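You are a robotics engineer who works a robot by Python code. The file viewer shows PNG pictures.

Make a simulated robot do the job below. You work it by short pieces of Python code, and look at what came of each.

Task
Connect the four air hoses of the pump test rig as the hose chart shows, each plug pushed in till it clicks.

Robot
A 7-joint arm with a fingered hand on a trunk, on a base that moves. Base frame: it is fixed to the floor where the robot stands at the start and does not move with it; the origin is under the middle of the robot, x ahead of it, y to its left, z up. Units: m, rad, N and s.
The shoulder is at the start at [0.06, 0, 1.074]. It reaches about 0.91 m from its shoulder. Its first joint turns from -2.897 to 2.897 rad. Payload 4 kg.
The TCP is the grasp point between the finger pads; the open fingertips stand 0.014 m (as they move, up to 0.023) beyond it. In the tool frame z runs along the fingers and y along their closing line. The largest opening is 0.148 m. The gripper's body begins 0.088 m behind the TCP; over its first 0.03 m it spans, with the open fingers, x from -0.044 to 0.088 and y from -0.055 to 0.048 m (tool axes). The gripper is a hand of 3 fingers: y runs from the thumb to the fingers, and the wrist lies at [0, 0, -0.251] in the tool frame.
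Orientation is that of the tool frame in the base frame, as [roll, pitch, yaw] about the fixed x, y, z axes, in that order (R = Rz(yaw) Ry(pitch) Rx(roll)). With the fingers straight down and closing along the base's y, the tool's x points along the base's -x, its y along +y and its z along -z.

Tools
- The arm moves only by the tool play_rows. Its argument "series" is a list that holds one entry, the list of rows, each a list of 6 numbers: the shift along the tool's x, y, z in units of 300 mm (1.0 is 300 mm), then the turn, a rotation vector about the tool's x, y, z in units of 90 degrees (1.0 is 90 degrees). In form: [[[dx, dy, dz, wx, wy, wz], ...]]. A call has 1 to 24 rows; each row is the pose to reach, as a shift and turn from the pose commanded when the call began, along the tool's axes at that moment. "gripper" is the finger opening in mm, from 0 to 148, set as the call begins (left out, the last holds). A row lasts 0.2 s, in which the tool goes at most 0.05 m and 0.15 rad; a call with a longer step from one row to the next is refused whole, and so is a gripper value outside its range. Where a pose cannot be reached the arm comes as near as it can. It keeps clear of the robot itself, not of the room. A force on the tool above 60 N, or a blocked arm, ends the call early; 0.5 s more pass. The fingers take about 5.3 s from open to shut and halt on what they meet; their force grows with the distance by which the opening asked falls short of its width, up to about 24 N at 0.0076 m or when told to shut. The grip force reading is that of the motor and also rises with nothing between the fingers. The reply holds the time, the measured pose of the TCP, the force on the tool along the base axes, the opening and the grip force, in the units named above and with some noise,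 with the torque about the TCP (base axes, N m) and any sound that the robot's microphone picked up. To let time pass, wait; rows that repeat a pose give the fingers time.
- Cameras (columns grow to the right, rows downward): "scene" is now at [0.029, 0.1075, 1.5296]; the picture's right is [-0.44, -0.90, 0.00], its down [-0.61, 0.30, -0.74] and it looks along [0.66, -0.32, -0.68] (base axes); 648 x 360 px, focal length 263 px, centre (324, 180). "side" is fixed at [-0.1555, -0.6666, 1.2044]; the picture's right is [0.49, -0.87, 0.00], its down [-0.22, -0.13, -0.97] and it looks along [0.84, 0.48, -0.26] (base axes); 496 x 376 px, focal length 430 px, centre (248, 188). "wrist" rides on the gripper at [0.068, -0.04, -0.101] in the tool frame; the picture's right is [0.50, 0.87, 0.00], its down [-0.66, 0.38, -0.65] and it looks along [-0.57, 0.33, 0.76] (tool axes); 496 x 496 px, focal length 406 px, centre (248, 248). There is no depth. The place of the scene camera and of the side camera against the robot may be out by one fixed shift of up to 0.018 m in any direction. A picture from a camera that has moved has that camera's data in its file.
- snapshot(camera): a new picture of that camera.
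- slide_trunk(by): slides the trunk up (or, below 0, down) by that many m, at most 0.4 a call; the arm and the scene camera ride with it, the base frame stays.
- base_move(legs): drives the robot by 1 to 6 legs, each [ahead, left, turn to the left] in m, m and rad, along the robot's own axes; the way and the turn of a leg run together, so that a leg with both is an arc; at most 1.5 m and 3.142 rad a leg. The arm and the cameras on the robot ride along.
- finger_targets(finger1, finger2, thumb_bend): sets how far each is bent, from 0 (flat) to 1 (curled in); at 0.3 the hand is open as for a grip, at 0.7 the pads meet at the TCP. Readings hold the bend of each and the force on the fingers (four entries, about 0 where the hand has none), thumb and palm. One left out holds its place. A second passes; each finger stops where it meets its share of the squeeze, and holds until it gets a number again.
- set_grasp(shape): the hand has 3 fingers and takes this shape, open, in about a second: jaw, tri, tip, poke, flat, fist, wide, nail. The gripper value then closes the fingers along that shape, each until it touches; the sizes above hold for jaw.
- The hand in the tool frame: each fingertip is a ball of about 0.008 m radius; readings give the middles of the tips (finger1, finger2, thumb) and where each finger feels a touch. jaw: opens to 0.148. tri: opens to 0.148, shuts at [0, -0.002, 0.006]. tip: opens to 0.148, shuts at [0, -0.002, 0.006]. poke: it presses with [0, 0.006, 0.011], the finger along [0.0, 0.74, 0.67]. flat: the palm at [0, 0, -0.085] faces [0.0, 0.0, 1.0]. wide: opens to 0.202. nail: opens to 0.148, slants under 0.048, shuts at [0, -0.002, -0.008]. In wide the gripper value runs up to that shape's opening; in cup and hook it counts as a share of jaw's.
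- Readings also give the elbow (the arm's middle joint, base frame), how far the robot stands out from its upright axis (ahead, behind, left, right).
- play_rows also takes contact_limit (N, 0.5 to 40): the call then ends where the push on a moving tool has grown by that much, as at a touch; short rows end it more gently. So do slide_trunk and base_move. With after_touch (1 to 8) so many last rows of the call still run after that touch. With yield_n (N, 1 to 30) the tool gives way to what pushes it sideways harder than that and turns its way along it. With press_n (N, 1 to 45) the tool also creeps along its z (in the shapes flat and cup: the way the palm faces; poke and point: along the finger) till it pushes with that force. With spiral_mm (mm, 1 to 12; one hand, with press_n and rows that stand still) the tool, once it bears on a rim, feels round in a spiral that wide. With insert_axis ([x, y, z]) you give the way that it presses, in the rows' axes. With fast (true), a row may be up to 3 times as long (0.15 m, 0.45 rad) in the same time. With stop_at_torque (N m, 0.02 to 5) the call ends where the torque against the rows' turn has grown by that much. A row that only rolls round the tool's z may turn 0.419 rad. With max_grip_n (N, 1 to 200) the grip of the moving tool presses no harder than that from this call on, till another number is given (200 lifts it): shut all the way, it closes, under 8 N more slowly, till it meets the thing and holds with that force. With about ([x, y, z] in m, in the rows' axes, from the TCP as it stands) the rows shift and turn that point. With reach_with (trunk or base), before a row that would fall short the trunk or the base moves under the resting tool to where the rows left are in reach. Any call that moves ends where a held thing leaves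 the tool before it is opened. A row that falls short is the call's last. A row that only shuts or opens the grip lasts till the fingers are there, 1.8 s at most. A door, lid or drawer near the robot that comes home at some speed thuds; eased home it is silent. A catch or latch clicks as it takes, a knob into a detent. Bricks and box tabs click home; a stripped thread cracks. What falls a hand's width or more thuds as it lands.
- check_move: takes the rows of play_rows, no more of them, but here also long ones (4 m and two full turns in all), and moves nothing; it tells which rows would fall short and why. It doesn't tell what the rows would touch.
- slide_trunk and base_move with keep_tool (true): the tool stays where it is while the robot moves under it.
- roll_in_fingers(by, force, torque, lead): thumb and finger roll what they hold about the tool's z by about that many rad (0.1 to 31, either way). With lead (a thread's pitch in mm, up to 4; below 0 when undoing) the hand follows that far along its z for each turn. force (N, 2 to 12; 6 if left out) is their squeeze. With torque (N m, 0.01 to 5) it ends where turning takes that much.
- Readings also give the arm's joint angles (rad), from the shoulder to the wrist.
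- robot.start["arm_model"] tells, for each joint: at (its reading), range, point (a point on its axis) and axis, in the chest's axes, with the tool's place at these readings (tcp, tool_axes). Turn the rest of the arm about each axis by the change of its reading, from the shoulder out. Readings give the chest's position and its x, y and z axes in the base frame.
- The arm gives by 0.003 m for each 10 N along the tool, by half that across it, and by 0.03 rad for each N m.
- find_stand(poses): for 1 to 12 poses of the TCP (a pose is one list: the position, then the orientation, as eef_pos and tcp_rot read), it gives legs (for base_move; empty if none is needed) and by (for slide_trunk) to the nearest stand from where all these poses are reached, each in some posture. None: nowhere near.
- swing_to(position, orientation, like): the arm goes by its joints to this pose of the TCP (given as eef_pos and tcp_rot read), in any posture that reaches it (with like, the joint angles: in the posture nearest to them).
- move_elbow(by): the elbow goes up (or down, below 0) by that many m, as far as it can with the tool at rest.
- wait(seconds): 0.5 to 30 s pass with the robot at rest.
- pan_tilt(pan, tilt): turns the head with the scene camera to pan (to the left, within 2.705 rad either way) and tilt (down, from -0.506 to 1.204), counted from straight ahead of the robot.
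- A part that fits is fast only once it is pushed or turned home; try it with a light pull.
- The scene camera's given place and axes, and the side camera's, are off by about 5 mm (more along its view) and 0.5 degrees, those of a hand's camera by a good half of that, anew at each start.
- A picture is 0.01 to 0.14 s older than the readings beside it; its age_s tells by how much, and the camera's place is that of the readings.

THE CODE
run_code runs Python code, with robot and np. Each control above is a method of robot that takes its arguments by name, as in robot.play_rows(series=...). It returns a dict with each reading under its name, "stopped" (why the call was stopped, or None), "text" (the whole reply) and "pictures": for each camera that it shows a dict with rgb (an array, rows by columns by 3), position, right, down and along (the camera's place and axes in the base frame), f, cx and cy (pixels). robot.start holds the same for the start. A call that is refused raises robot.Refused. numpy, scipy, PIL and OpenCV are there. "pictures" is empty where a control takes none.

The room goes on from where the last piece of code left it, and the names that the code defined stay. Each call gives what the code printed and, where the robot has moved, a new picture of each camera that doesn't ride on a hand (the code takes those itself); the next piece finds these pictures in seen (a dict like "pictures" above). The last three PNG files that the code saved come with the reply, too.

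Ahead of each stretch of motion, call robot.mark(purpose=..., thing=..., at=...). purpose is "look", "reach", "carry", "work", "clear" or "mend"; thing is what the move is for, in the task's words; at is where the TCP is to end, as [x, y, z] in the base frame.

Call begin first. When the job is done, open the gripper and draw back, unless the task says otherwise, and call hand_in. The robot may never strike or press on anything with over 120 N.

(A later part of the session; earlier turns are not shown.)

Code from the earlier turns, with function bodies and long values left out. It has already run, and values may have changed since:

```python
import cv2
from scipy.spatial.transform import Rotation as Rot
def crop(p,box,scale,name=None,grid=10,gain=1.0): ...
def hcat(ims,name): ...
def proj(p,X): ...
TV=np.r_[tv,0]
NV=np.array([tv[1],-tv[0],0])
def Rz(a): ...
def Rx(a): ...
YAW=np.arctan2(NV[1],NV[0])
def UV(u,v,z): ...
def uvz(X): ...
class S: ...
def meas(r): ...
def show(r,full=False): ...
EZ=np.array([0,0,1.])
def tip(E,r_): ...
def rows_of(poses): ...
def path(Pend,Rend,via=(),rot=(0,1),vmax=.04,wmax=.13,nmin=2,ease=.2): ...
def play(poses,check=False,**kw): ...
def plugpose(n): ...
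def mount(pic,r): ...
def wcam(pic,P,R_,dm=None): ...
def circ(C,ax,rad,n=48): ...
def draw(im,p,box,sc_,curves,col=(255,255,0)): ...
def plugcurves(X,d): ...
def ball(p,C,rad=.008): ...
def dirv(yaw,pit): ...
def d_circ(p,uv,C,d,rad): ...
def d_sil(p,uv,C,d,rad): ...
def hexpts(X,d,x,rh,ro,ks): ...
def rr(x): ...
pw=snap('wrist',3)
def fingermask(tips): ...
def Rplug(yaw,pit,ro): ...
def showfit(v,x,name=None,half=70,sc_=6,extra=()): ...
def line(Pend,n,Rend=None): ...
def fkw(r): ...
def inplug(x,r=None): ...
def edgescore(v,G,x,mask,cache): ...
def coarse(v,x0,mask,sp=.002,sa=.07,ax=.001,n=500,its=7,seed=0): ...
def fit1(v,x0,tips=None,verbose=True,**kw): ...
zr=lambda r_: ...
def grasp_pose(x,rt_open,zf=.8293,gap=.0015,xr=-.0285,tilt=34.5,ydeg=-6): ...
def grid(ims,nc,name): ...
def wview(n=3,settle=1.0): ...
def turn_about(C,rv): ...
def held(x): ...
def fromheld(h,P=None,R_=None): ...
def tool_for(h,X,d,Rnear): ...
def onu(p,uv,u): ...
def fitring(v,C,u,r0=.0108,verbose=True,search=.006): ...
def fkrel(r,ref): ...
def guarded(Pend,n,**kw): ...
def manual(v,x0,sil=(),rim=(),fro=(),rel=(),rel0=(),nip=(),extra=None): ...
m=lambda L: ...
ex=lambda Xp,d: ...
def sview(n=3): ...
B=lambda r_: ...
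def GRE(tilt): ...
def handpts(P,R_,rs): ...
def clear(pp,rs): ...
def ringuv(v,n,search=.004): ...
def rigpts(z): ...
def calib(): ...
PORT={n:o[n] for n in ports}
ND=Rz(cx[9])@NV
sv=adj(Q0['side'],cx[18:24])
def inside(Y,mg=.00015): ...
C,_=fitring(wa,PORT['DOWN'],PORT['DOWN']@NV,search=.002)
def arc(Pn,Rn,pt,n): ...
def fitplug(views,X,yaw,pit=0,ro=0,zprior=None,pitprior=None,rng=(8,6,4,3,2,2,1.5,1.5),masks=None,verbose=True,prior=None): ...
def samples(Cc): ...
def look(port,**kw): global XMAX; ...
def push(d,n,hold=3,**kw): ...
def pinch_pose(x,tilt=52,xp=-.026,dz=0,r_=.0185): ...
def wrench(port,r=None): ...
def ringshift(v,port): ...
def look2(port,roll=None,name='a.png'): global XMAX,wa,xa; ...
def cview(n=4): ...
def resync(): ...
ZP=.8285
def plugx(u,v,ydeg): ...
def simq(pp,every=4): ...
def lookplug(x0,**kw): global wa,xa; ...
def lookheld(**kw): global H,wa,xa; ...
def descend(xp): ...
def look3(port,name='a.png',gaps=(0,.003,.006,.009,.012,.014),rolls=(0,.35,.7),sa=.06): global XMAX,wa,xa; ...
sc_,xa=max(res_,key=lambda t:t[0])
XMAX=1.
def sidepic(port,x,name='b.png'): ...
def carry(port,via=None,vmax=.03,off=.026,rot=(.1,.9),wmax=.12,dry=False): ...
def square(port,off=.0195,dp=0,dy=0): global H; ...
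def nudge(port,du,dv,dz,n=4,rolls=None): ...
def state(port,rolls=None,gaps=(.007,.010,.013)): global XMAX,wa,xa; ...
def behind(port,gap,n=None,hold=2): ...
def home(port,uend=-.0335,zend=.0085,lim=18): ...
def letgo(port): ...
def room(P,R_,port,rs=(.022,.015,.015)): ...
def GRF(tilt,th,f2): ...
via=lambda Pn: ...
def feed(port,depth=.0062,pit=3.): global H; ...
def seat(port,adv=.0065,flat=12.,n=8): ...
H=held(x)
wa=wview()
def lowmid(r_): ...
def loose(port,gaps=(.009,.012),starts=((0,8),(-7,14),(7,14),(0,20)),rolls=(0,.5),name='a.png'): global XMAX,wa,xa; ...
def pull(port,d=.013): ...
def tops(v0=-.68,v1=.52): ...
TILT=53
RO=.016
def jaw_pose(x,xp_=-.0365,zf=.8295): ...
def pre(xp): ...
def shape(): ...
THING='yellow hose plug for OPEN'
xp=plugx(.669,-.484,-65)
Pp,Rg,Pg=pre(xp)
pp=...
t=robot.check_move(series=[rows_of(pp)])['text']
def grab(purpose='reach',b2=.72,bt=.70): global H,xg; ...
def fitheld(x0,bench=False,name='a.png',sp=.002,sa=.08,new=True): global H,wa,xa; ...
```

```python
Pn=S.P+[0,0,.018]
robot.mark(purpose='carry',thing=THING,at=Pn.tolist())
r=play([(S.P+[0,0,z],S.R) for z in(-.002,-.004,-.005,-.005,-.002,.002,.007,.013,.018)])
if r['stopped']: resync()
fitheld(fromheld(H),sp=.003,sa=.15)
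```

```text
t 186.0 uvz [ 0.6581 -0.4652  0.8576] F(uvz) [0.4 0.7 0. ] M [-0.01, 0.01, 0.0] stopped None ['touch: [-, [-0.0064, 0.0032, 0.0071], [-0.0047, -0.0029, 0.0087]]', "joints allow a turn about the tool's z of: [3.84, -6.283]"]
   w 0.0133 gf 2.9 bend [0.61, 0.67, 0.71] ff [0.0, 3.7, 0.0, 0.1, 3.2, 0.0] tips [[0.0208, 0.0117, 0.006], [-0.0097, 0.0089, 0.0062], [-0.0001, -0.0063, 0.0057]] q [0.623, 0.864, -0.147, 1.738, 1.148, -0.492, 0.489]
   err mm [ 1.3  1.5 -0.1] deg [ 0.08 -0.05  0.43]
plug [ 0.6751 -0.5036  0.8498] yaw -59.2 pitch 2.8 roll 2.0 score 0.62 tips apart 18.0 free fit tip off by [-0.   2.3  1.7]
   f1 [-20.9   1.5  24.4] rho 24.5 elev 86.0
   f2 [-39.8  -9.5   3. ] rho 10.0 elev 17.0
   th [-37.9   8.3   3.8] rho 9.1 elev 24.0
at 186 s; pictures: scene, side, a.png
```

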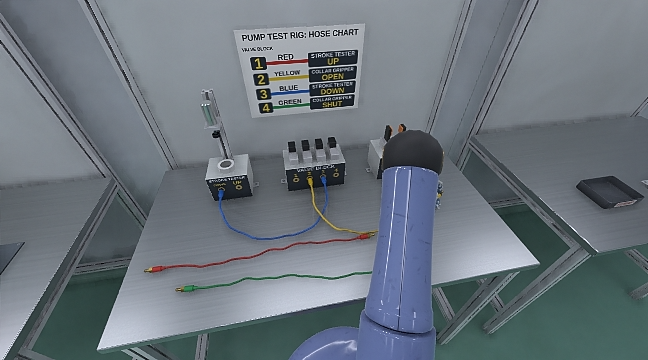

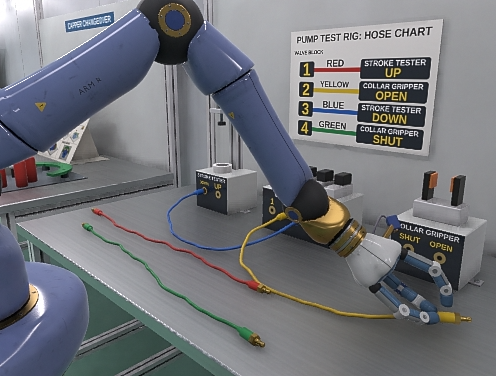

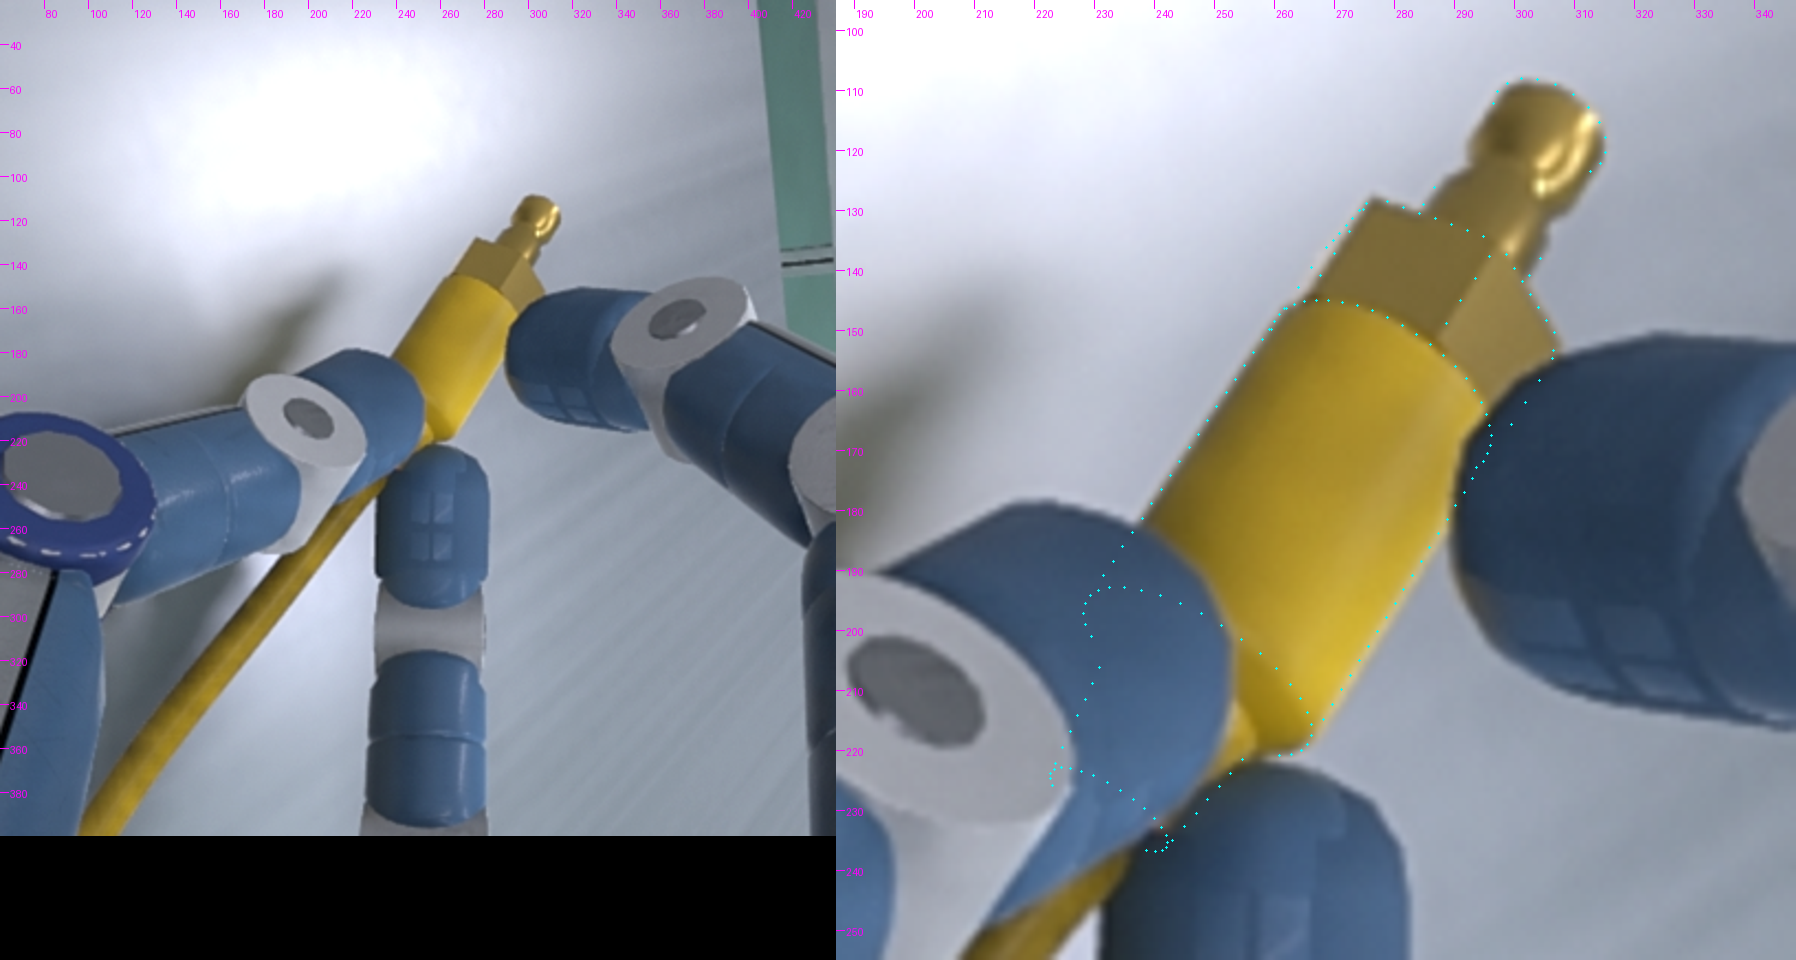

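```python
def look(port,sp=.002,sa=.1):
    global C,XMAX
    XMAX=(PORT[port]-fromheld(H)[:3])@ND-.001
    try: fitheld(fromheld(H),sp=sp,sa=sa)
    finally: XMAX=1.
    try: C,_=fitring(wa,PORT[port],PORT[port]@NV,search=.0028)
    except Exception as e: C=PORT[port];print('no ring')
    print('   tip-port mm',(uvz(xa[:3]+.016*dirv(*xa[3:5])-PORT[port])*1000).round(1),'ring-port',(uvz(C-PORT[port])*1000).round(1));sidepic(port,xa)
r=carry('OPEN',via=lambda Pn:[S.P+[0,0,.03]+.015*NV+.012*TV,Pn-.03*ND+[0,0,.003]],vmax=.02,off=.026,rot=(0,.85),wmax=.11)
if r['stopped']: resync()
else: look('OPEN')
```

```text
rows 14 lowest body 0.873 ('palm', 0) lowest 0.842 ('th', 0) max u 0.778 ('f1', 13)
every row is in reach
t 189.1 uvz [ 0.7506 -0.4111  0.8869] F(uvz) [-0.4 -0.4 -1. ] M [0.02, 0.02, 0.02] stopped None ['touch: [-, [-0.0071, 0.0027, 0.0096], [-0.0037, -0.0035, 0.0077]]', "joints allow a turn about the tool's z of: [4.014, -4.538]"]
   w 0.0133 gf 2.9 bend [0.61, 0.67, 0.71] ff [0.0, 3.4, 0.0, 0.0, 3.0, 0.0] tips [[0.0208, 0.0117, 0.006], [-0.0097, 0.0089, 0.0062], [-0.0001, -0.0063, 0.0057]] q [1.403, 1.025, 0.737, 1.534, -0.34, 0.042, 0.555]
   err mm [-0.5  0.7  1.2] deg [0.15 0.2  0.3 ]
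plug [ 0.7917 -0.4175  0.8784] yaw -3.5 pitch 4.4 roll 4.0 score 0.57 tips apart 18.0 free fit tip off by [-2.2  0.9  1.7]
   f1 [-19.2   2.7  23.3] rho 23.5 elev 83.0
   f2 [-38.9  -9.5   3.3] rho 10.1 elev 19.0
   th [-38.1   8.4   4.1] rho 9.4 elev 26.0
ring [ 0.8178 -0.4167  0.875 ] r 0.01125 n 81 mad 0.044
   tip-port mm [-10.2  -3.6   3.9] ring-port [-0.  -1.8 -0.7]
at 189 s; pictures: scene, side, a.png, b.png
```

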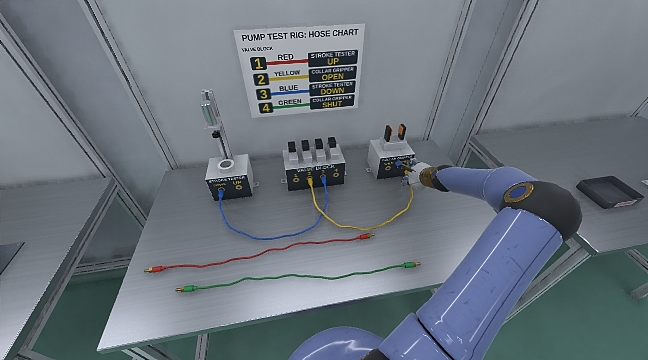

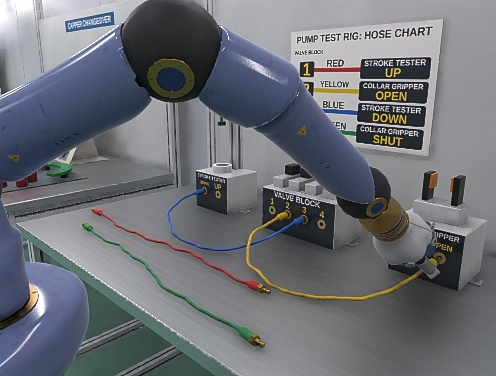

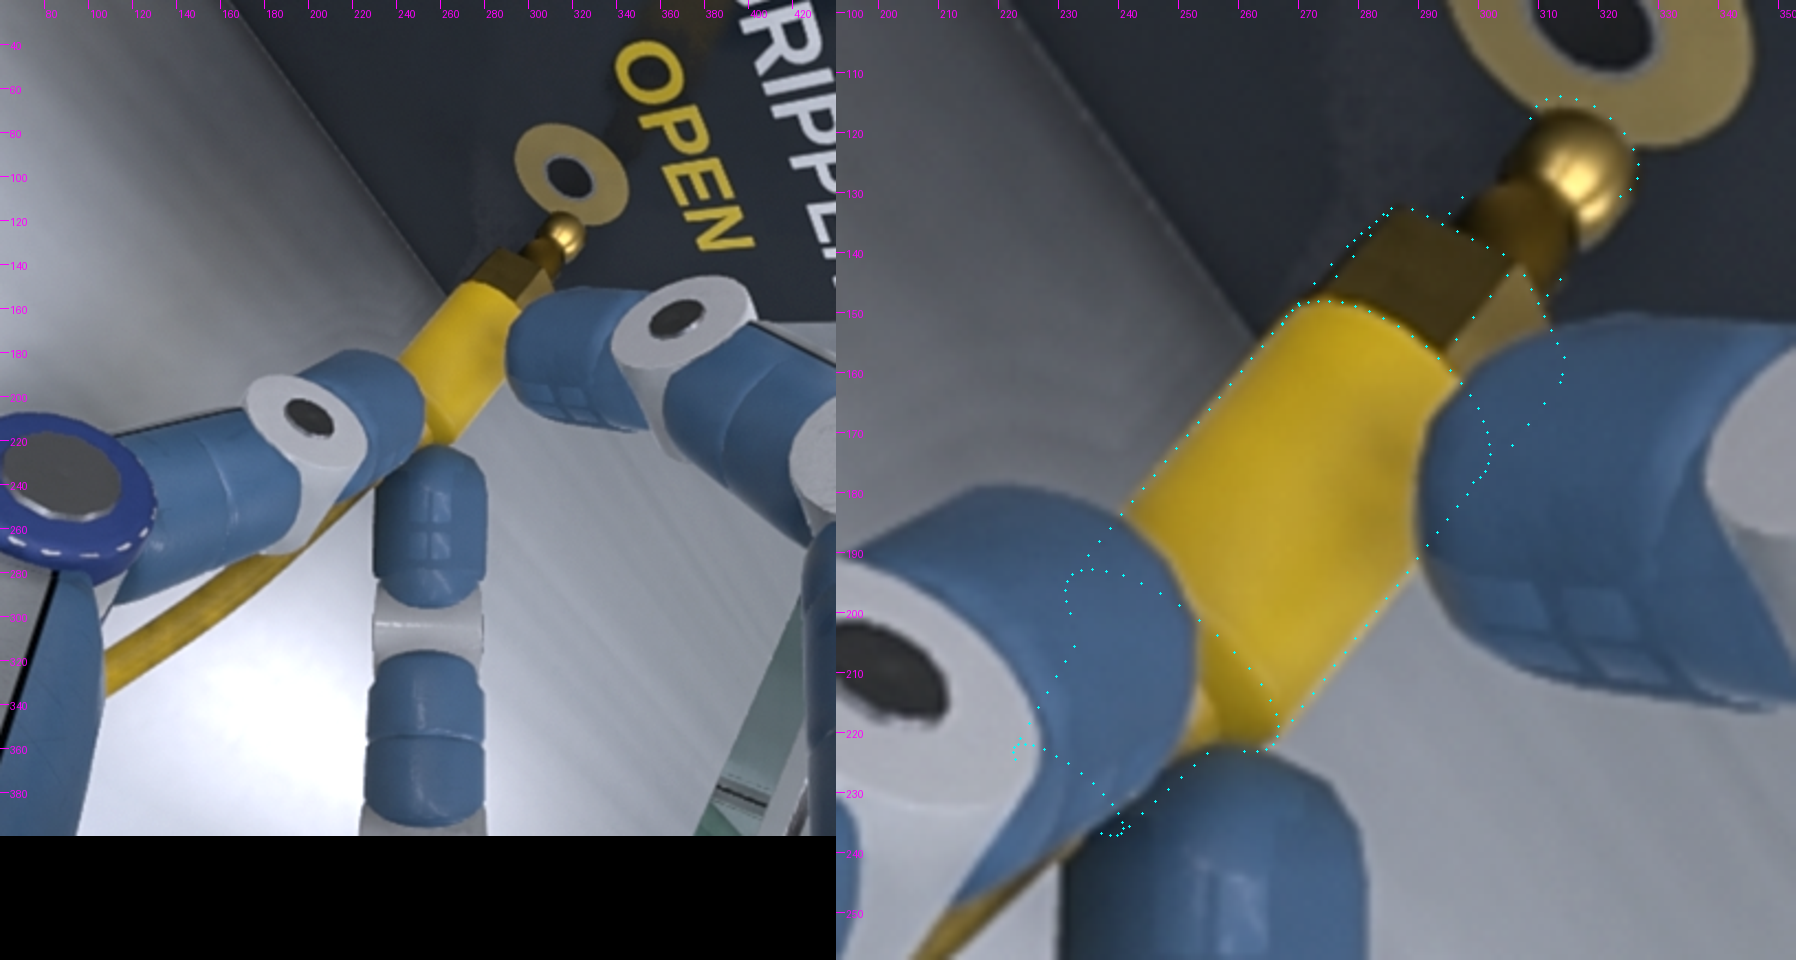

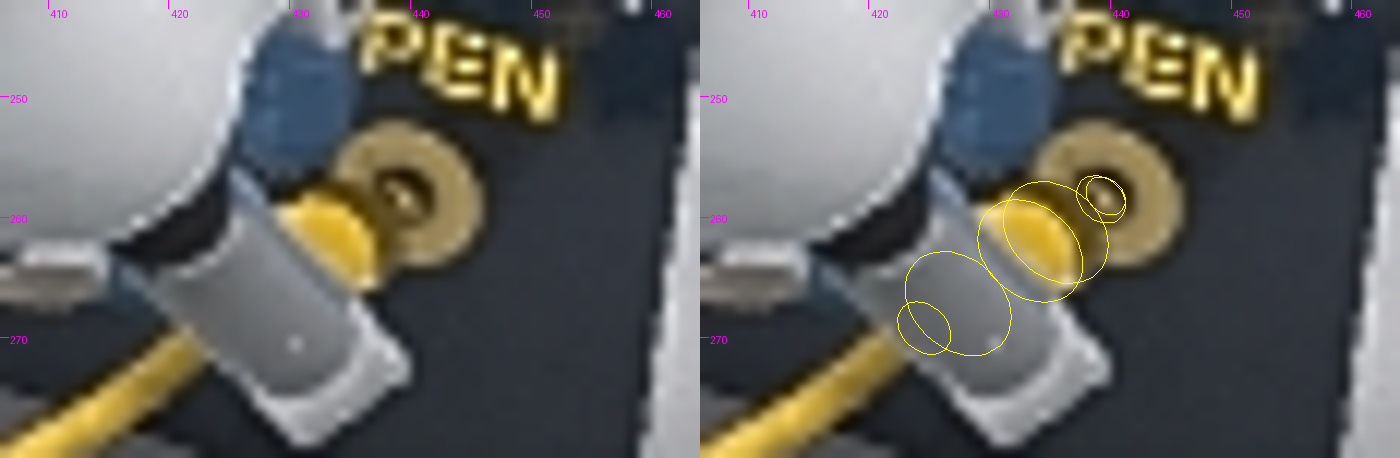

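```python
def square(port,gap=.003,pit=1.5,yaw=0.,w=.7):
    d=dirv(YAW+np.radians(yaw),np.radians(pit));Pn,Rn=tool_for(H,w*C+(1-w)*PORT[port]-gap*ND-.016*d,d,S.R)
    n=max(3,int(np.ceil(Rot.from_matrix(Rn@S.R.T).magnitude()/.03)))
    robot.mark(purpose='carry',thing=THING,at=Pn.tolist())
    r=play(arc(Pn,Rn,H[0],n))
    if r['stopped']: resync()
    else: look(port,sp=.001,sa=.05)
print(proj(sv,PORT['OPEN']))
square('OPEN',yaw=-1)
```

```text
[439.6097 258.015 ]
t 190.1 uvz [ 0.7583 -0.4121  0.8837] F(uvz) [-0.6 -0.4 -0.3] M [-0.01, -0.03, -0.01] stopped None ['touch: [-, [-0.0068, 0.0029, 0.0084], [-0.0037, -0.0028, 0.0078]]', "joints allow a turn about the tool's z of: [3.84, -4.189]"]
   w 0.0133 gf 3.1 bend [0.61, 0.67, 0.71] ff [0.0, 3.3, 0.1, 0.0, 3.1, 0.0] tips [[0.0208, 0.0117, 0.006], [-0.0097, 0.0089, 0.0062], [-0.0001, -0.0063, 0.0057]] q [1.381, 1.047, 0.747, 1.452, -0.353, 0.15, 0.532]
   err mm [-0.1 -0.1 -0.4] deg [ 0.18 -0.18  0.16]
plug [ 0.7994 -0.4168  0.8743] yaw -2.5 pitch 2.3 roll 4.0 score 0.59 tips apart 18.0 free fit tip off by [-2.4  1.7  2.3]
   f1 [-19.6   3.3  24.2] rho 24.4 elev 82.0
   f2 [-39.3  -9.5   4.5] rho 10.5 elev 25.0
   th [-38.9   8.4   5.2] rho 9.9 elev 31.0
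ring [ 0.8178 -0.4163  0.8742] r 0.01129 n 79 mad 0.051
   tip-port mm [-2.4 -2.7 -0.8] ring-port [-0.  -1.4 -1.5]
at 190 s; pictures: scene, side, a.png, b.png
```

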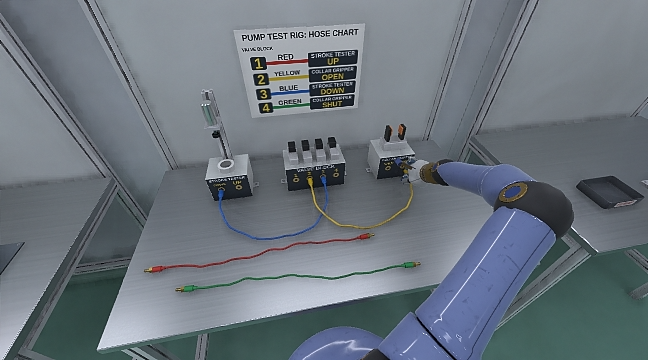

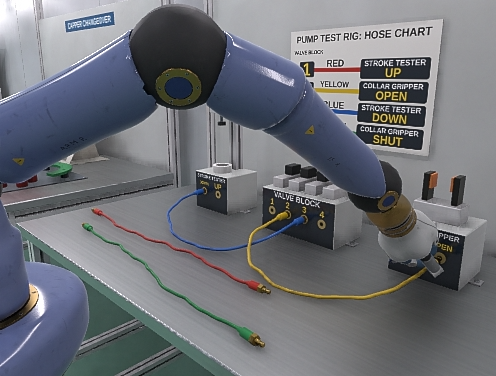

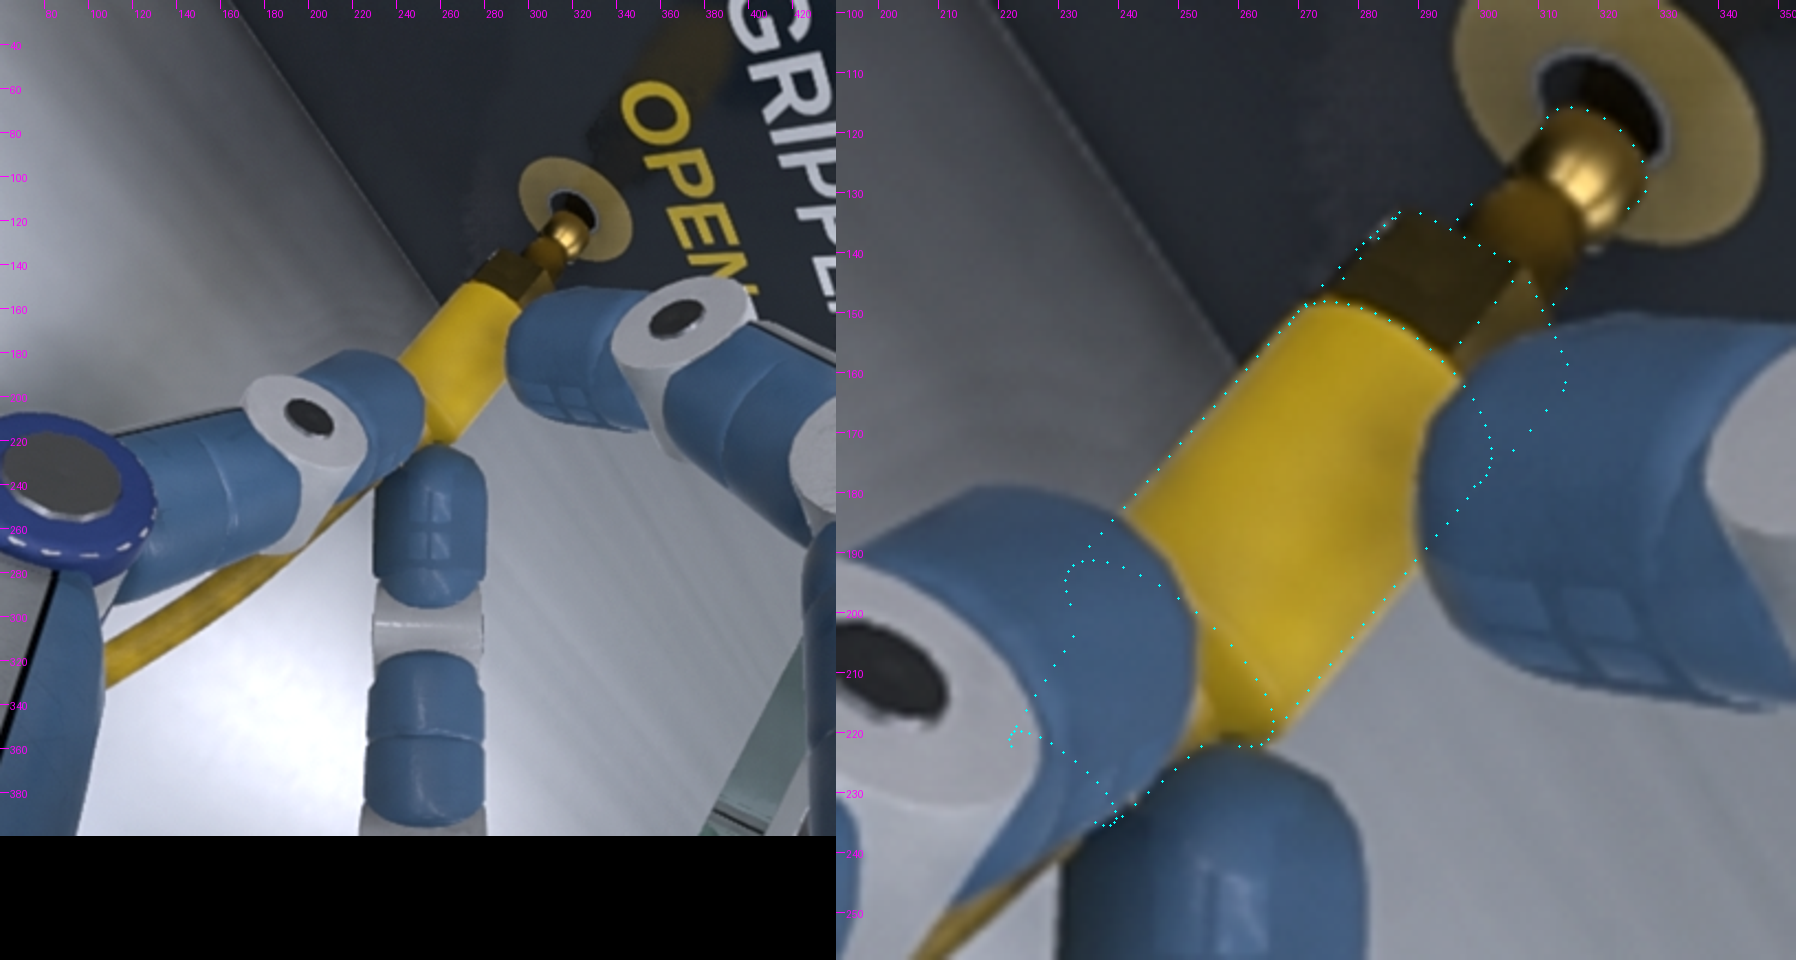

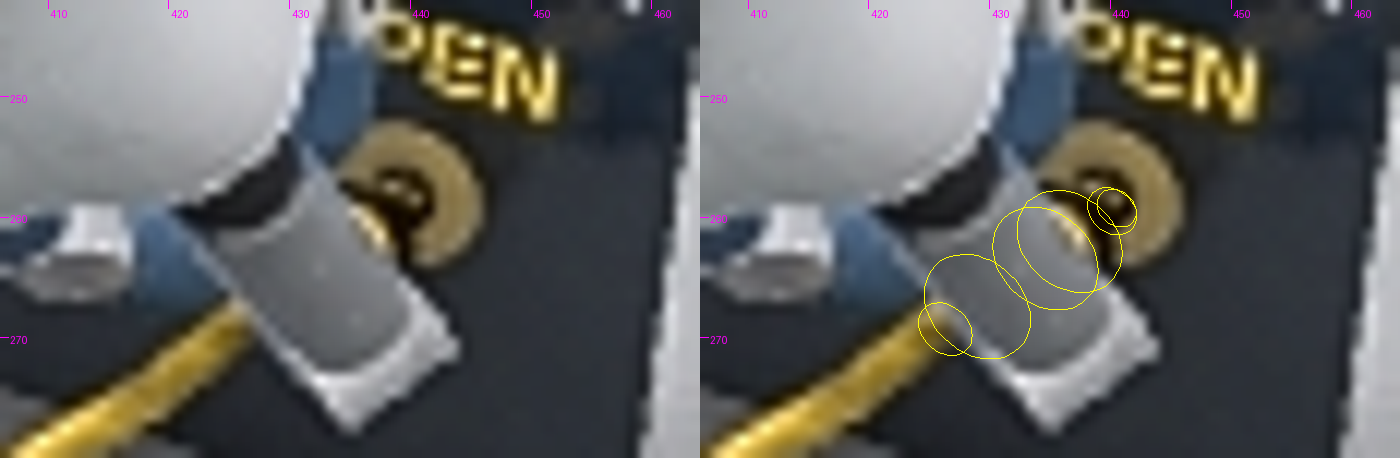

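```python
def enter(port,dv,dz,pre_=.001,adv=.0082,lim=3.5):
    Pn=S.P+pre_*ND+dv*TV+dz*EZ;n=int(np.ceil(adv/.0014))
    pp=line(Pn,max(1,int(np.ceil(np.linalg.norm(Pn-S.P)/.002))))+[(Pn+ND*adv*(i+1)/n,S.R) for i in range(n)]
    robot.mark(purpose='work',thing=THING,at=pp[-1][0].tolist())
    ref=(S.P.copy(),S.R.copy(),S.r)
    r=play(pp+[pp[-1]]*2,contact_limit=lim)
    Pm=fkrel(r,ref);print('   fk-cmd mm',(uvz(Pm-S.P)*1000).round(1))
    if r['stopped'] and 'left the tool' in r['stopped']: resync()
    elif r['stopped']: S.P=S.P+ND*((Pm-S.P)@ND)
    wrench(port);return loose(port,gaps=(.010,.0125,.015),starts=((0,0),(-2,5)),rolls=(xa[5],xa[5]+.5))
g=enter('OPEN',.0012,-.001)
```

```text
t 191.7 uvz [ 0.7621 -0.41    0.8824] F(uvz) [-2.2  0.5 -1. ] M [0.02, 0.06, -0.02] stopped stopped in row 6: the force on the tool changed by as much as was asked; the commanded pose now lies on the row's line, as far along as the tool got ['touch: [-, [-0.0074, 0.0023, 0.009], [-0.0038, -0.0031, 0.0077]]', "joints allow a turn about the tool's z of: [3.84, -4.189]", "stopped in row 6: the force on the tool changed by as much as was asked; the commanded pose now lies on the row's line, as far along as the tool got"]
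   w 0.0133 gf 4.2 bend [0.61, 0.67, 0.71] ff [0.1, 3.9, 0.2, 0.0, 3.3, 0.0] tips [[0.0208, 0.0117, 0.006], [-0.0095, 0.0081, 0.0068], [-0.0001, -0.0063, 0.0057]] q [1.37, 1.052, 0.74, 1.445, -0.349, 0.148, 0.534]
   err mm [-5.5  0.7 -0.7] deg [ 0.11 -0.02  0.26]
   fk-cmd mm [-6.6  0.5 -1.6]
   F [-2.2  0.5 -1. ] M at mouth [-0.005 -0.007 -0.039]
   shift [ 0.7  1.3 -0.3] gap mm 19.3 yaw -5.7 pitch -0.3 roll 6.0 score 0.6
   f1 [-16.4   0.9  20.4] rho 20.5 elev 87.0
   f2 [-34.2 -12.1  -0.7] rho 12.1 elev -3.0
   th [-35.1   5.    0.6] rho 5.1 elev 7.0
at 192 s; pictures: scene, side, a.png, b.png
```

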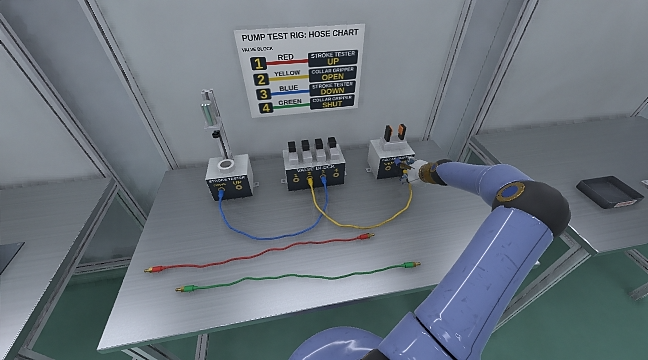

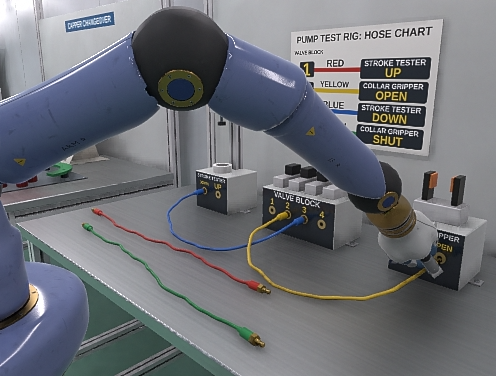

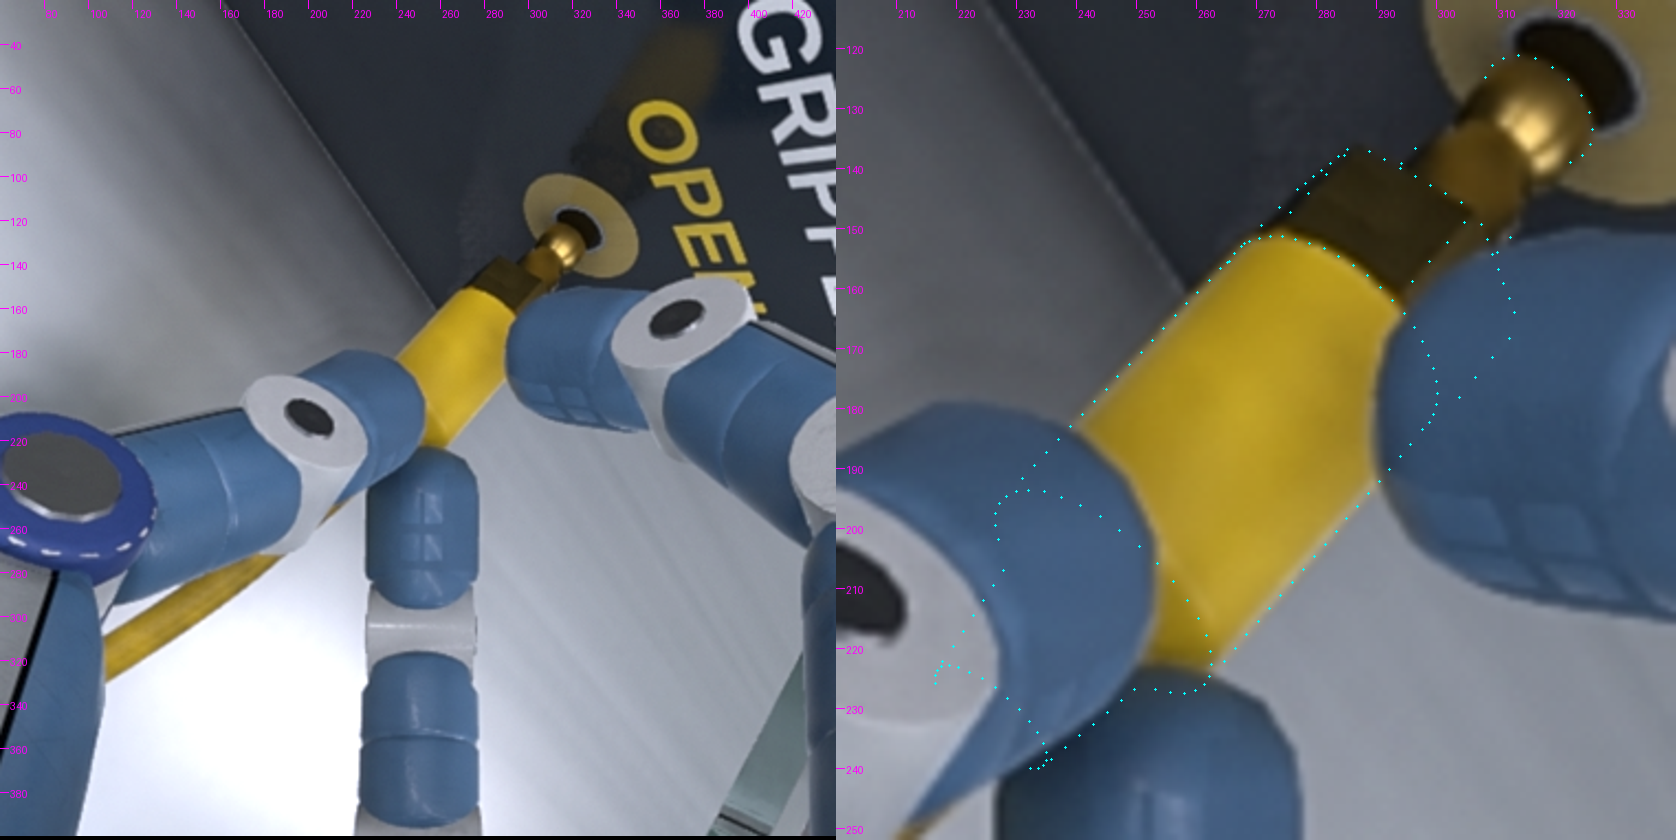

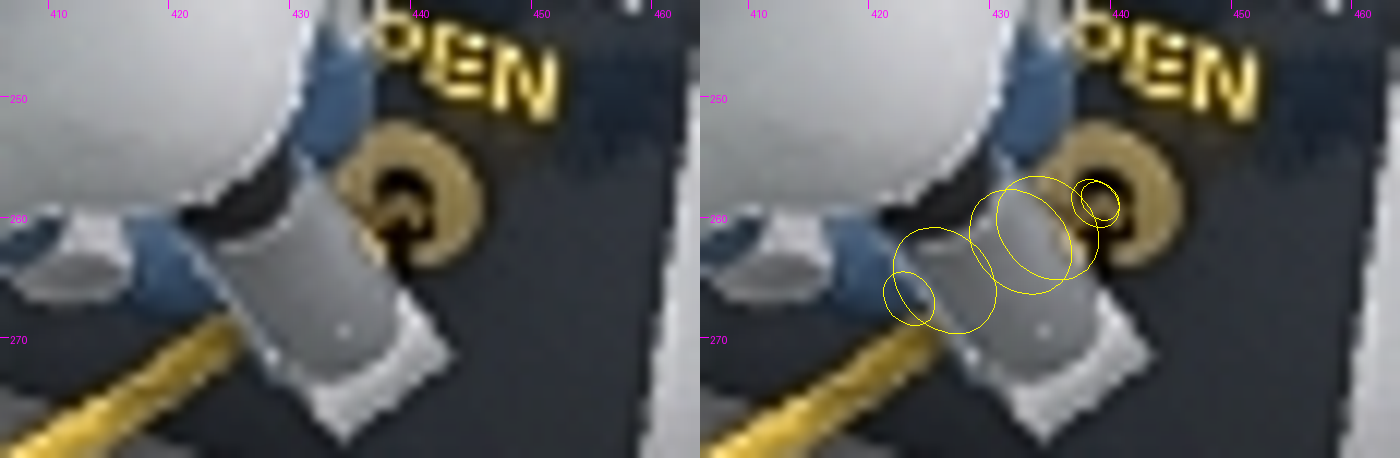

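```python
C,_=fitring(wa,PORT['OPEN'],PORT['OPEN']@NV,search=.0028)
tp=xa[:3]+.016*dirv(*xa[3:5]);d=tp-wa['position']
for du in(0,.0005,.001):
    X=wa['position']+d*((C-wa['position'])@ND+du)/(d@ND);print(du,(uvz(X-C)*1000).round(1))
q=sview(12);crop(q,(428,248,452,272),36,name='b.png',grid=2,gain=1.7)
```

```text
ring [ 0.8178 -0.4167  0.8752] r 0.01132 n 78 mad 0.048
0 [ 0.  -2.3 -3.8]
0.0005 [ 0.5 -2.7 -4.3]
0.001 [ 1.  -3.1 -4.9]
at 192 s; pictures: b.png
```

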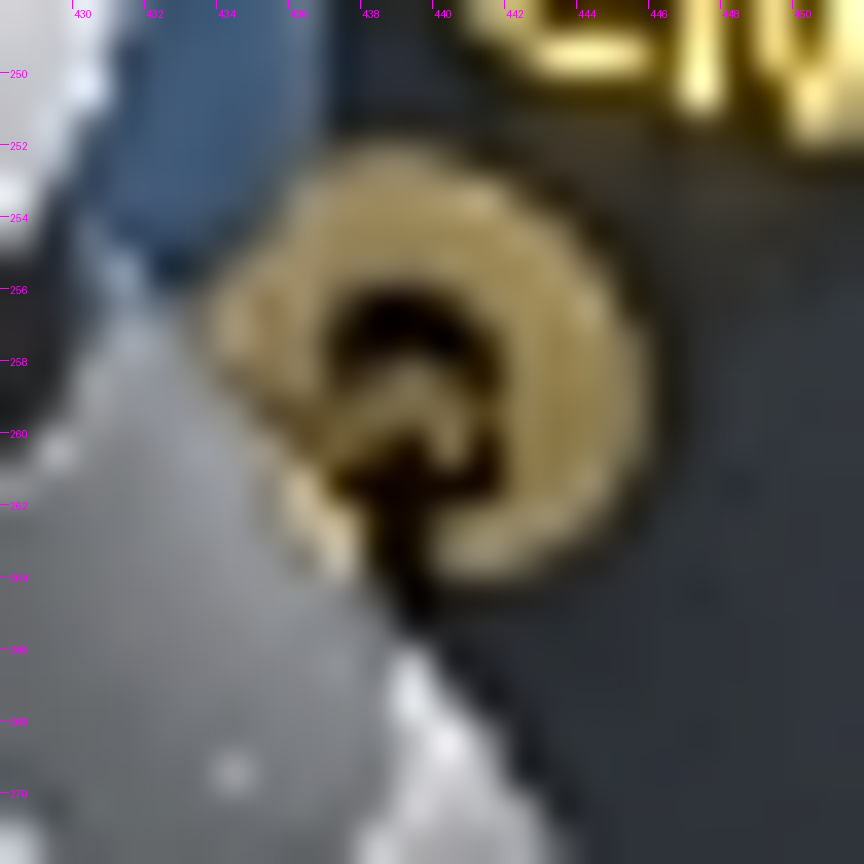

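```python
def reenter(port,dv,dz,adv=.0075,lim=3.5):
    P1=S.P-.0018*ND+(dv*TV+dz*EZ)*.4;Pn=S.P-.0015*ND+dv*TV+dz*EZ;n=int(np.ceil(adv/.0013))
    pp=[(P1,S.R),(Pn,S.R),(Pn,S.R)]+[(Pn+ND*adv*(i+1)/n,S.R) for i in range(n)]
    robot.mark(purpose='work',thing=THING,at=pp[-1][0].tolist())
    ref=(S.P.copy(),S.R.copy(),S.r)
    r=play(pp+[pp[-1]]*2,contact_limit=lim)
    Pm=fkrel(r,ref);print('   fk-cmd mm',(uvz(Pm-S.P)*1000).round(1))
    if r['stopped'] and 'left the tool' in r['stopped']: resync()
    elif r['stopped']: S.P=S.P+ND*((Pm-S.P)@ND)
    wrench(port);return loose(port,gaps=(.010,.0125,.015),starts=((0,0),(-2,5)),rolls=(xa[5],xa[5]+.5))
S.P=S.P+.001*ND
g=reenter('OPEN',.0015,.0028,lim=3)
```

```text
t 194.4 uvz [ 0.7667 -0.4079  0.8847] F(uvz) [-1.5  0.1 -0.1] M [0.02, 0.02, 0.0] stopped stopped in row 11: the force on the tool changed by as much as was asked; the commanded pose now lies on the row's line, as far along as the tool got ['mean force: [-2.27, 0.67, 0.42]', 'touch: [-, [-0.0065, 0.0034, 0.0087], [-0.0038, -0.0029, 0.0077]]', "joints allow a turn about the tool's z of: [3.665, -4.189]", "stopped in row 11: the force on the tool changed by as much as was asked; the commanded pose now lies on the row's line, as far along as the tool got"]
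   w 0.0133 gf 3.8 bend [0.61, 0.67, 0.71] ff [0.0, 3.7, 0.0, 0.0, 3.3, 0.0] tips [[0.0208, 0.0117, 0.006], [-0.0095, 0.0081, 0.0068], [-0.0001, -0.0063, 0.0057]] q [1.356, 1.051, 0.735, 1.429, -0.344, 0.157, 0.538]
   err mm [-1.3  1.3 -1.2] deg [ 0.11 -0.02  0.26]
   fk-cmd mm [-1.3 -0.6 -0. ]
   F [-2.4  0.   0.4] M at mouth [0.016 0.025 0.014]
   shift [-0.1  0.9 -0.7] gap mm 11.1 yaw -4.0 pitch 3.2 roll 7.0 score 0.54
   f1 [-18.4   3.3  24.8] rho 25.0 elev 82.0
   f2 [-37.8  -9.2   4.8] rho 10.4 elev 28.0
   th [-38.1   8.    6.1] rho 10.0 elev 37.0
at 194 s; pictures: scene, side, a.png, b.png
```

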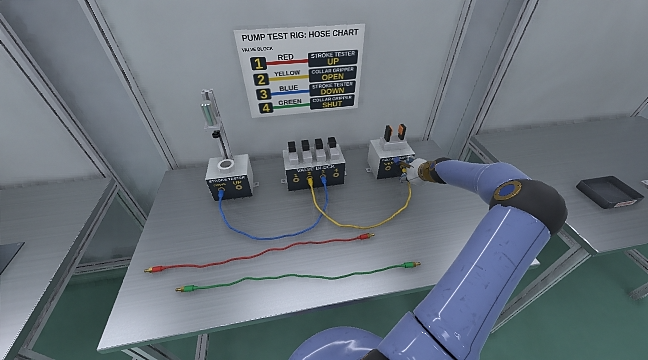

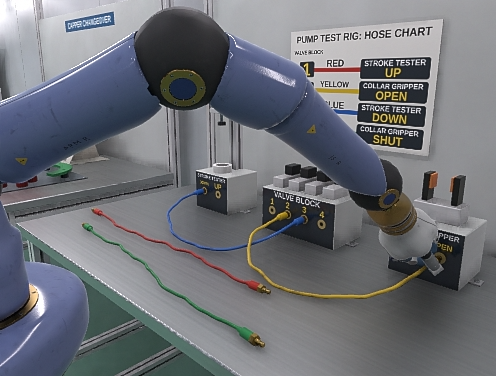

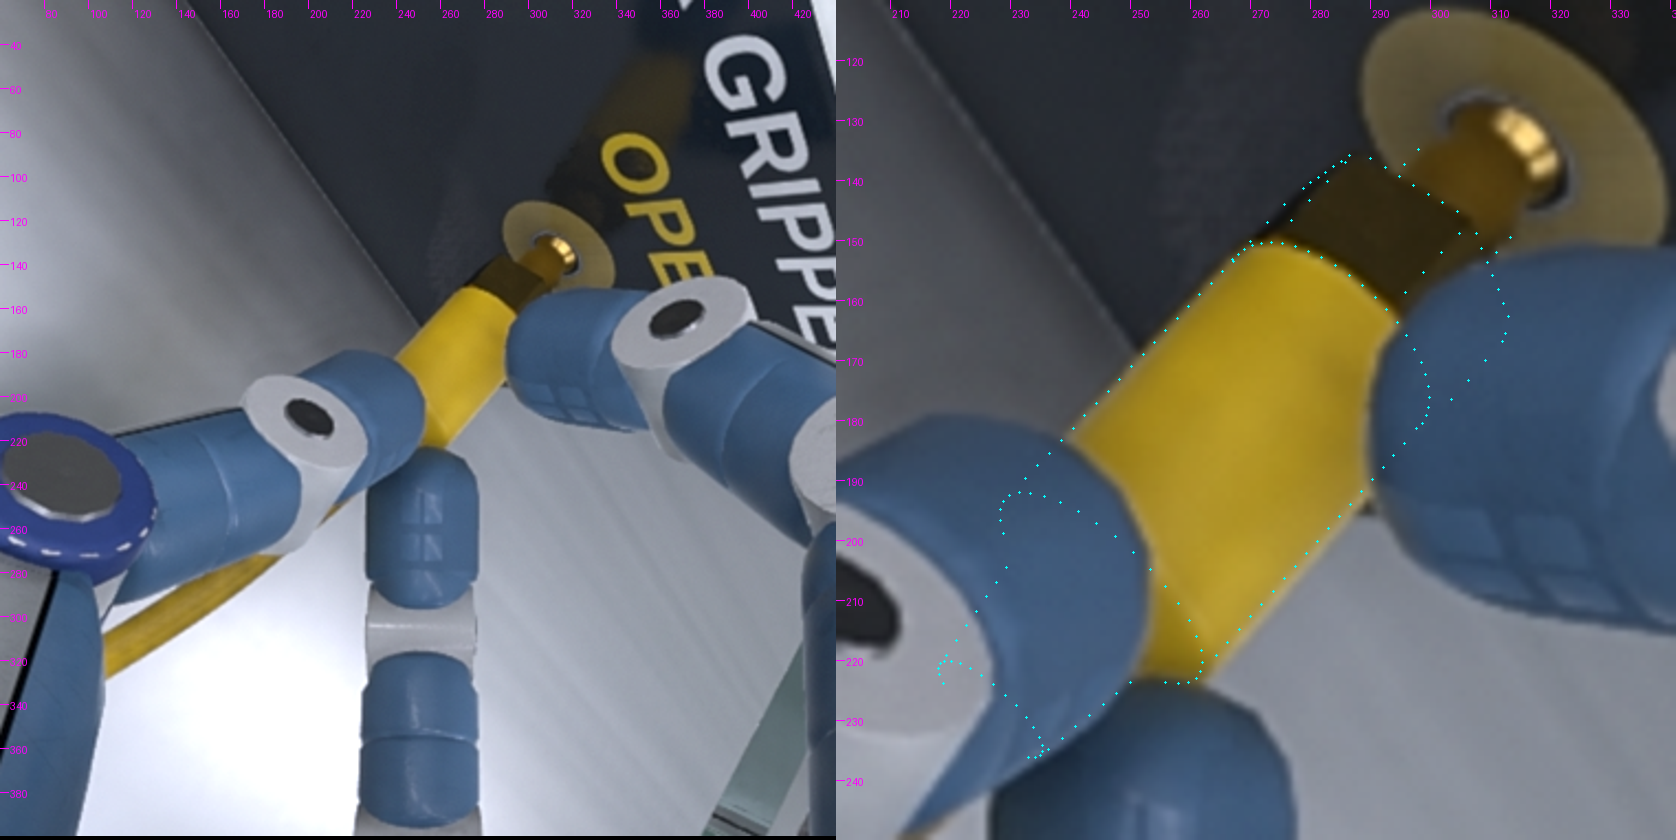

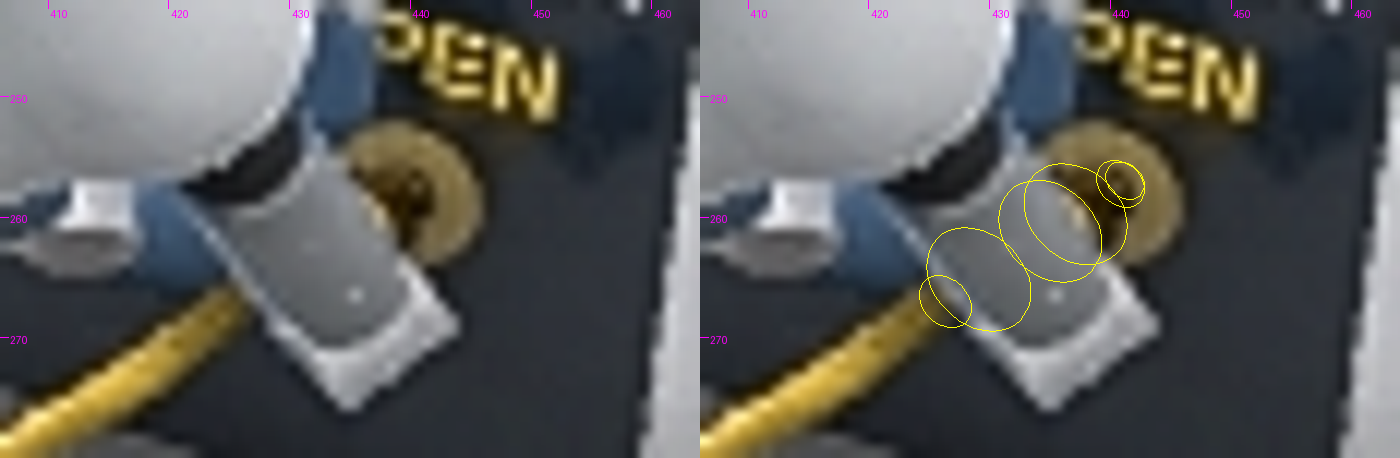

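```python
def press(port,adv,dv=0,dz=0,gaps=(0,.003,.006,.009),over=.004):
    n=int(np.ceil(adv/.0016));P0_=S.P.copy();pp=[(P0_+ND*adv*i/n+(dv*TV+dz*EZ)*min(1,adv*i/n/min(over,adv)),S.R) for i in range(1,n+1)]
    robot.mark(purpose='work',thing=THING,at=pp[-1][0].tolist())
    r=play(pp+[pp[-1]]*2);wrench(port)
    if r['stopped']: resync()
    g=look3(port,gaps=gaps,rolls=(xa[5],xa[5]+.35,xa[5]-.35));P,R_=meas(r)
    print('   tips in plug',(((P+np.array(r['fingertips'])@R_.T-xa[:3])@Rplug(xa[3],xa[4],0))*1000).round(1).tolist());sidepic(port,xa);return g
g=press('OPEN',.008,-.0025,.0015)
```

```text
t 196.0 uvz [ 0.7727 -0.4114  0.8863] F(uvz) [-6.2  0.7 -0.4] M [-0.01, 0.07, -0.02] stopped None ['mean force: [-5.98, 1.65, 0.37]', 'touch: [-, [-0.0077, 0.0028, 0.009], [-0.003, -0.0033, 0.0082]]', "joints allow a turn about the tool's z of: [3.665, -4.189]"]
   w 0.0132 gf 5.1 bend [0.61, 0.67, 0.71] ff [0.0, 4.4, 0.1, 0.0, 4.7, 0.0] tips [[0.0208, 0.0117, 0.006], [-0.0106, 0.0068, 0.0067], [0.0001, -0.0054, 0.0039]] q [1.339, 1.063, 0.733, 1.391, -0.34, 0.182, 0.538]
   err mm [-2.1  0.3 -1.1] deg [0.08 0.1  0.18]
   F [-6.2  0.   0.4] M at mouth [-0.027  0.016  0.001]
   cam shift [0.6 0.5 0.2]
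   gap mm 6.5 yaw -2.2 pitch -0.1 roll 9.0 score 0.64
   tips in plug [[-18.1, 1.2, 23.9], [-37.8, -10.2, 1.8], [-37.5, 5.8, 5.9]]
at 196 s; pictures: scene, side, a.png, b.png
```

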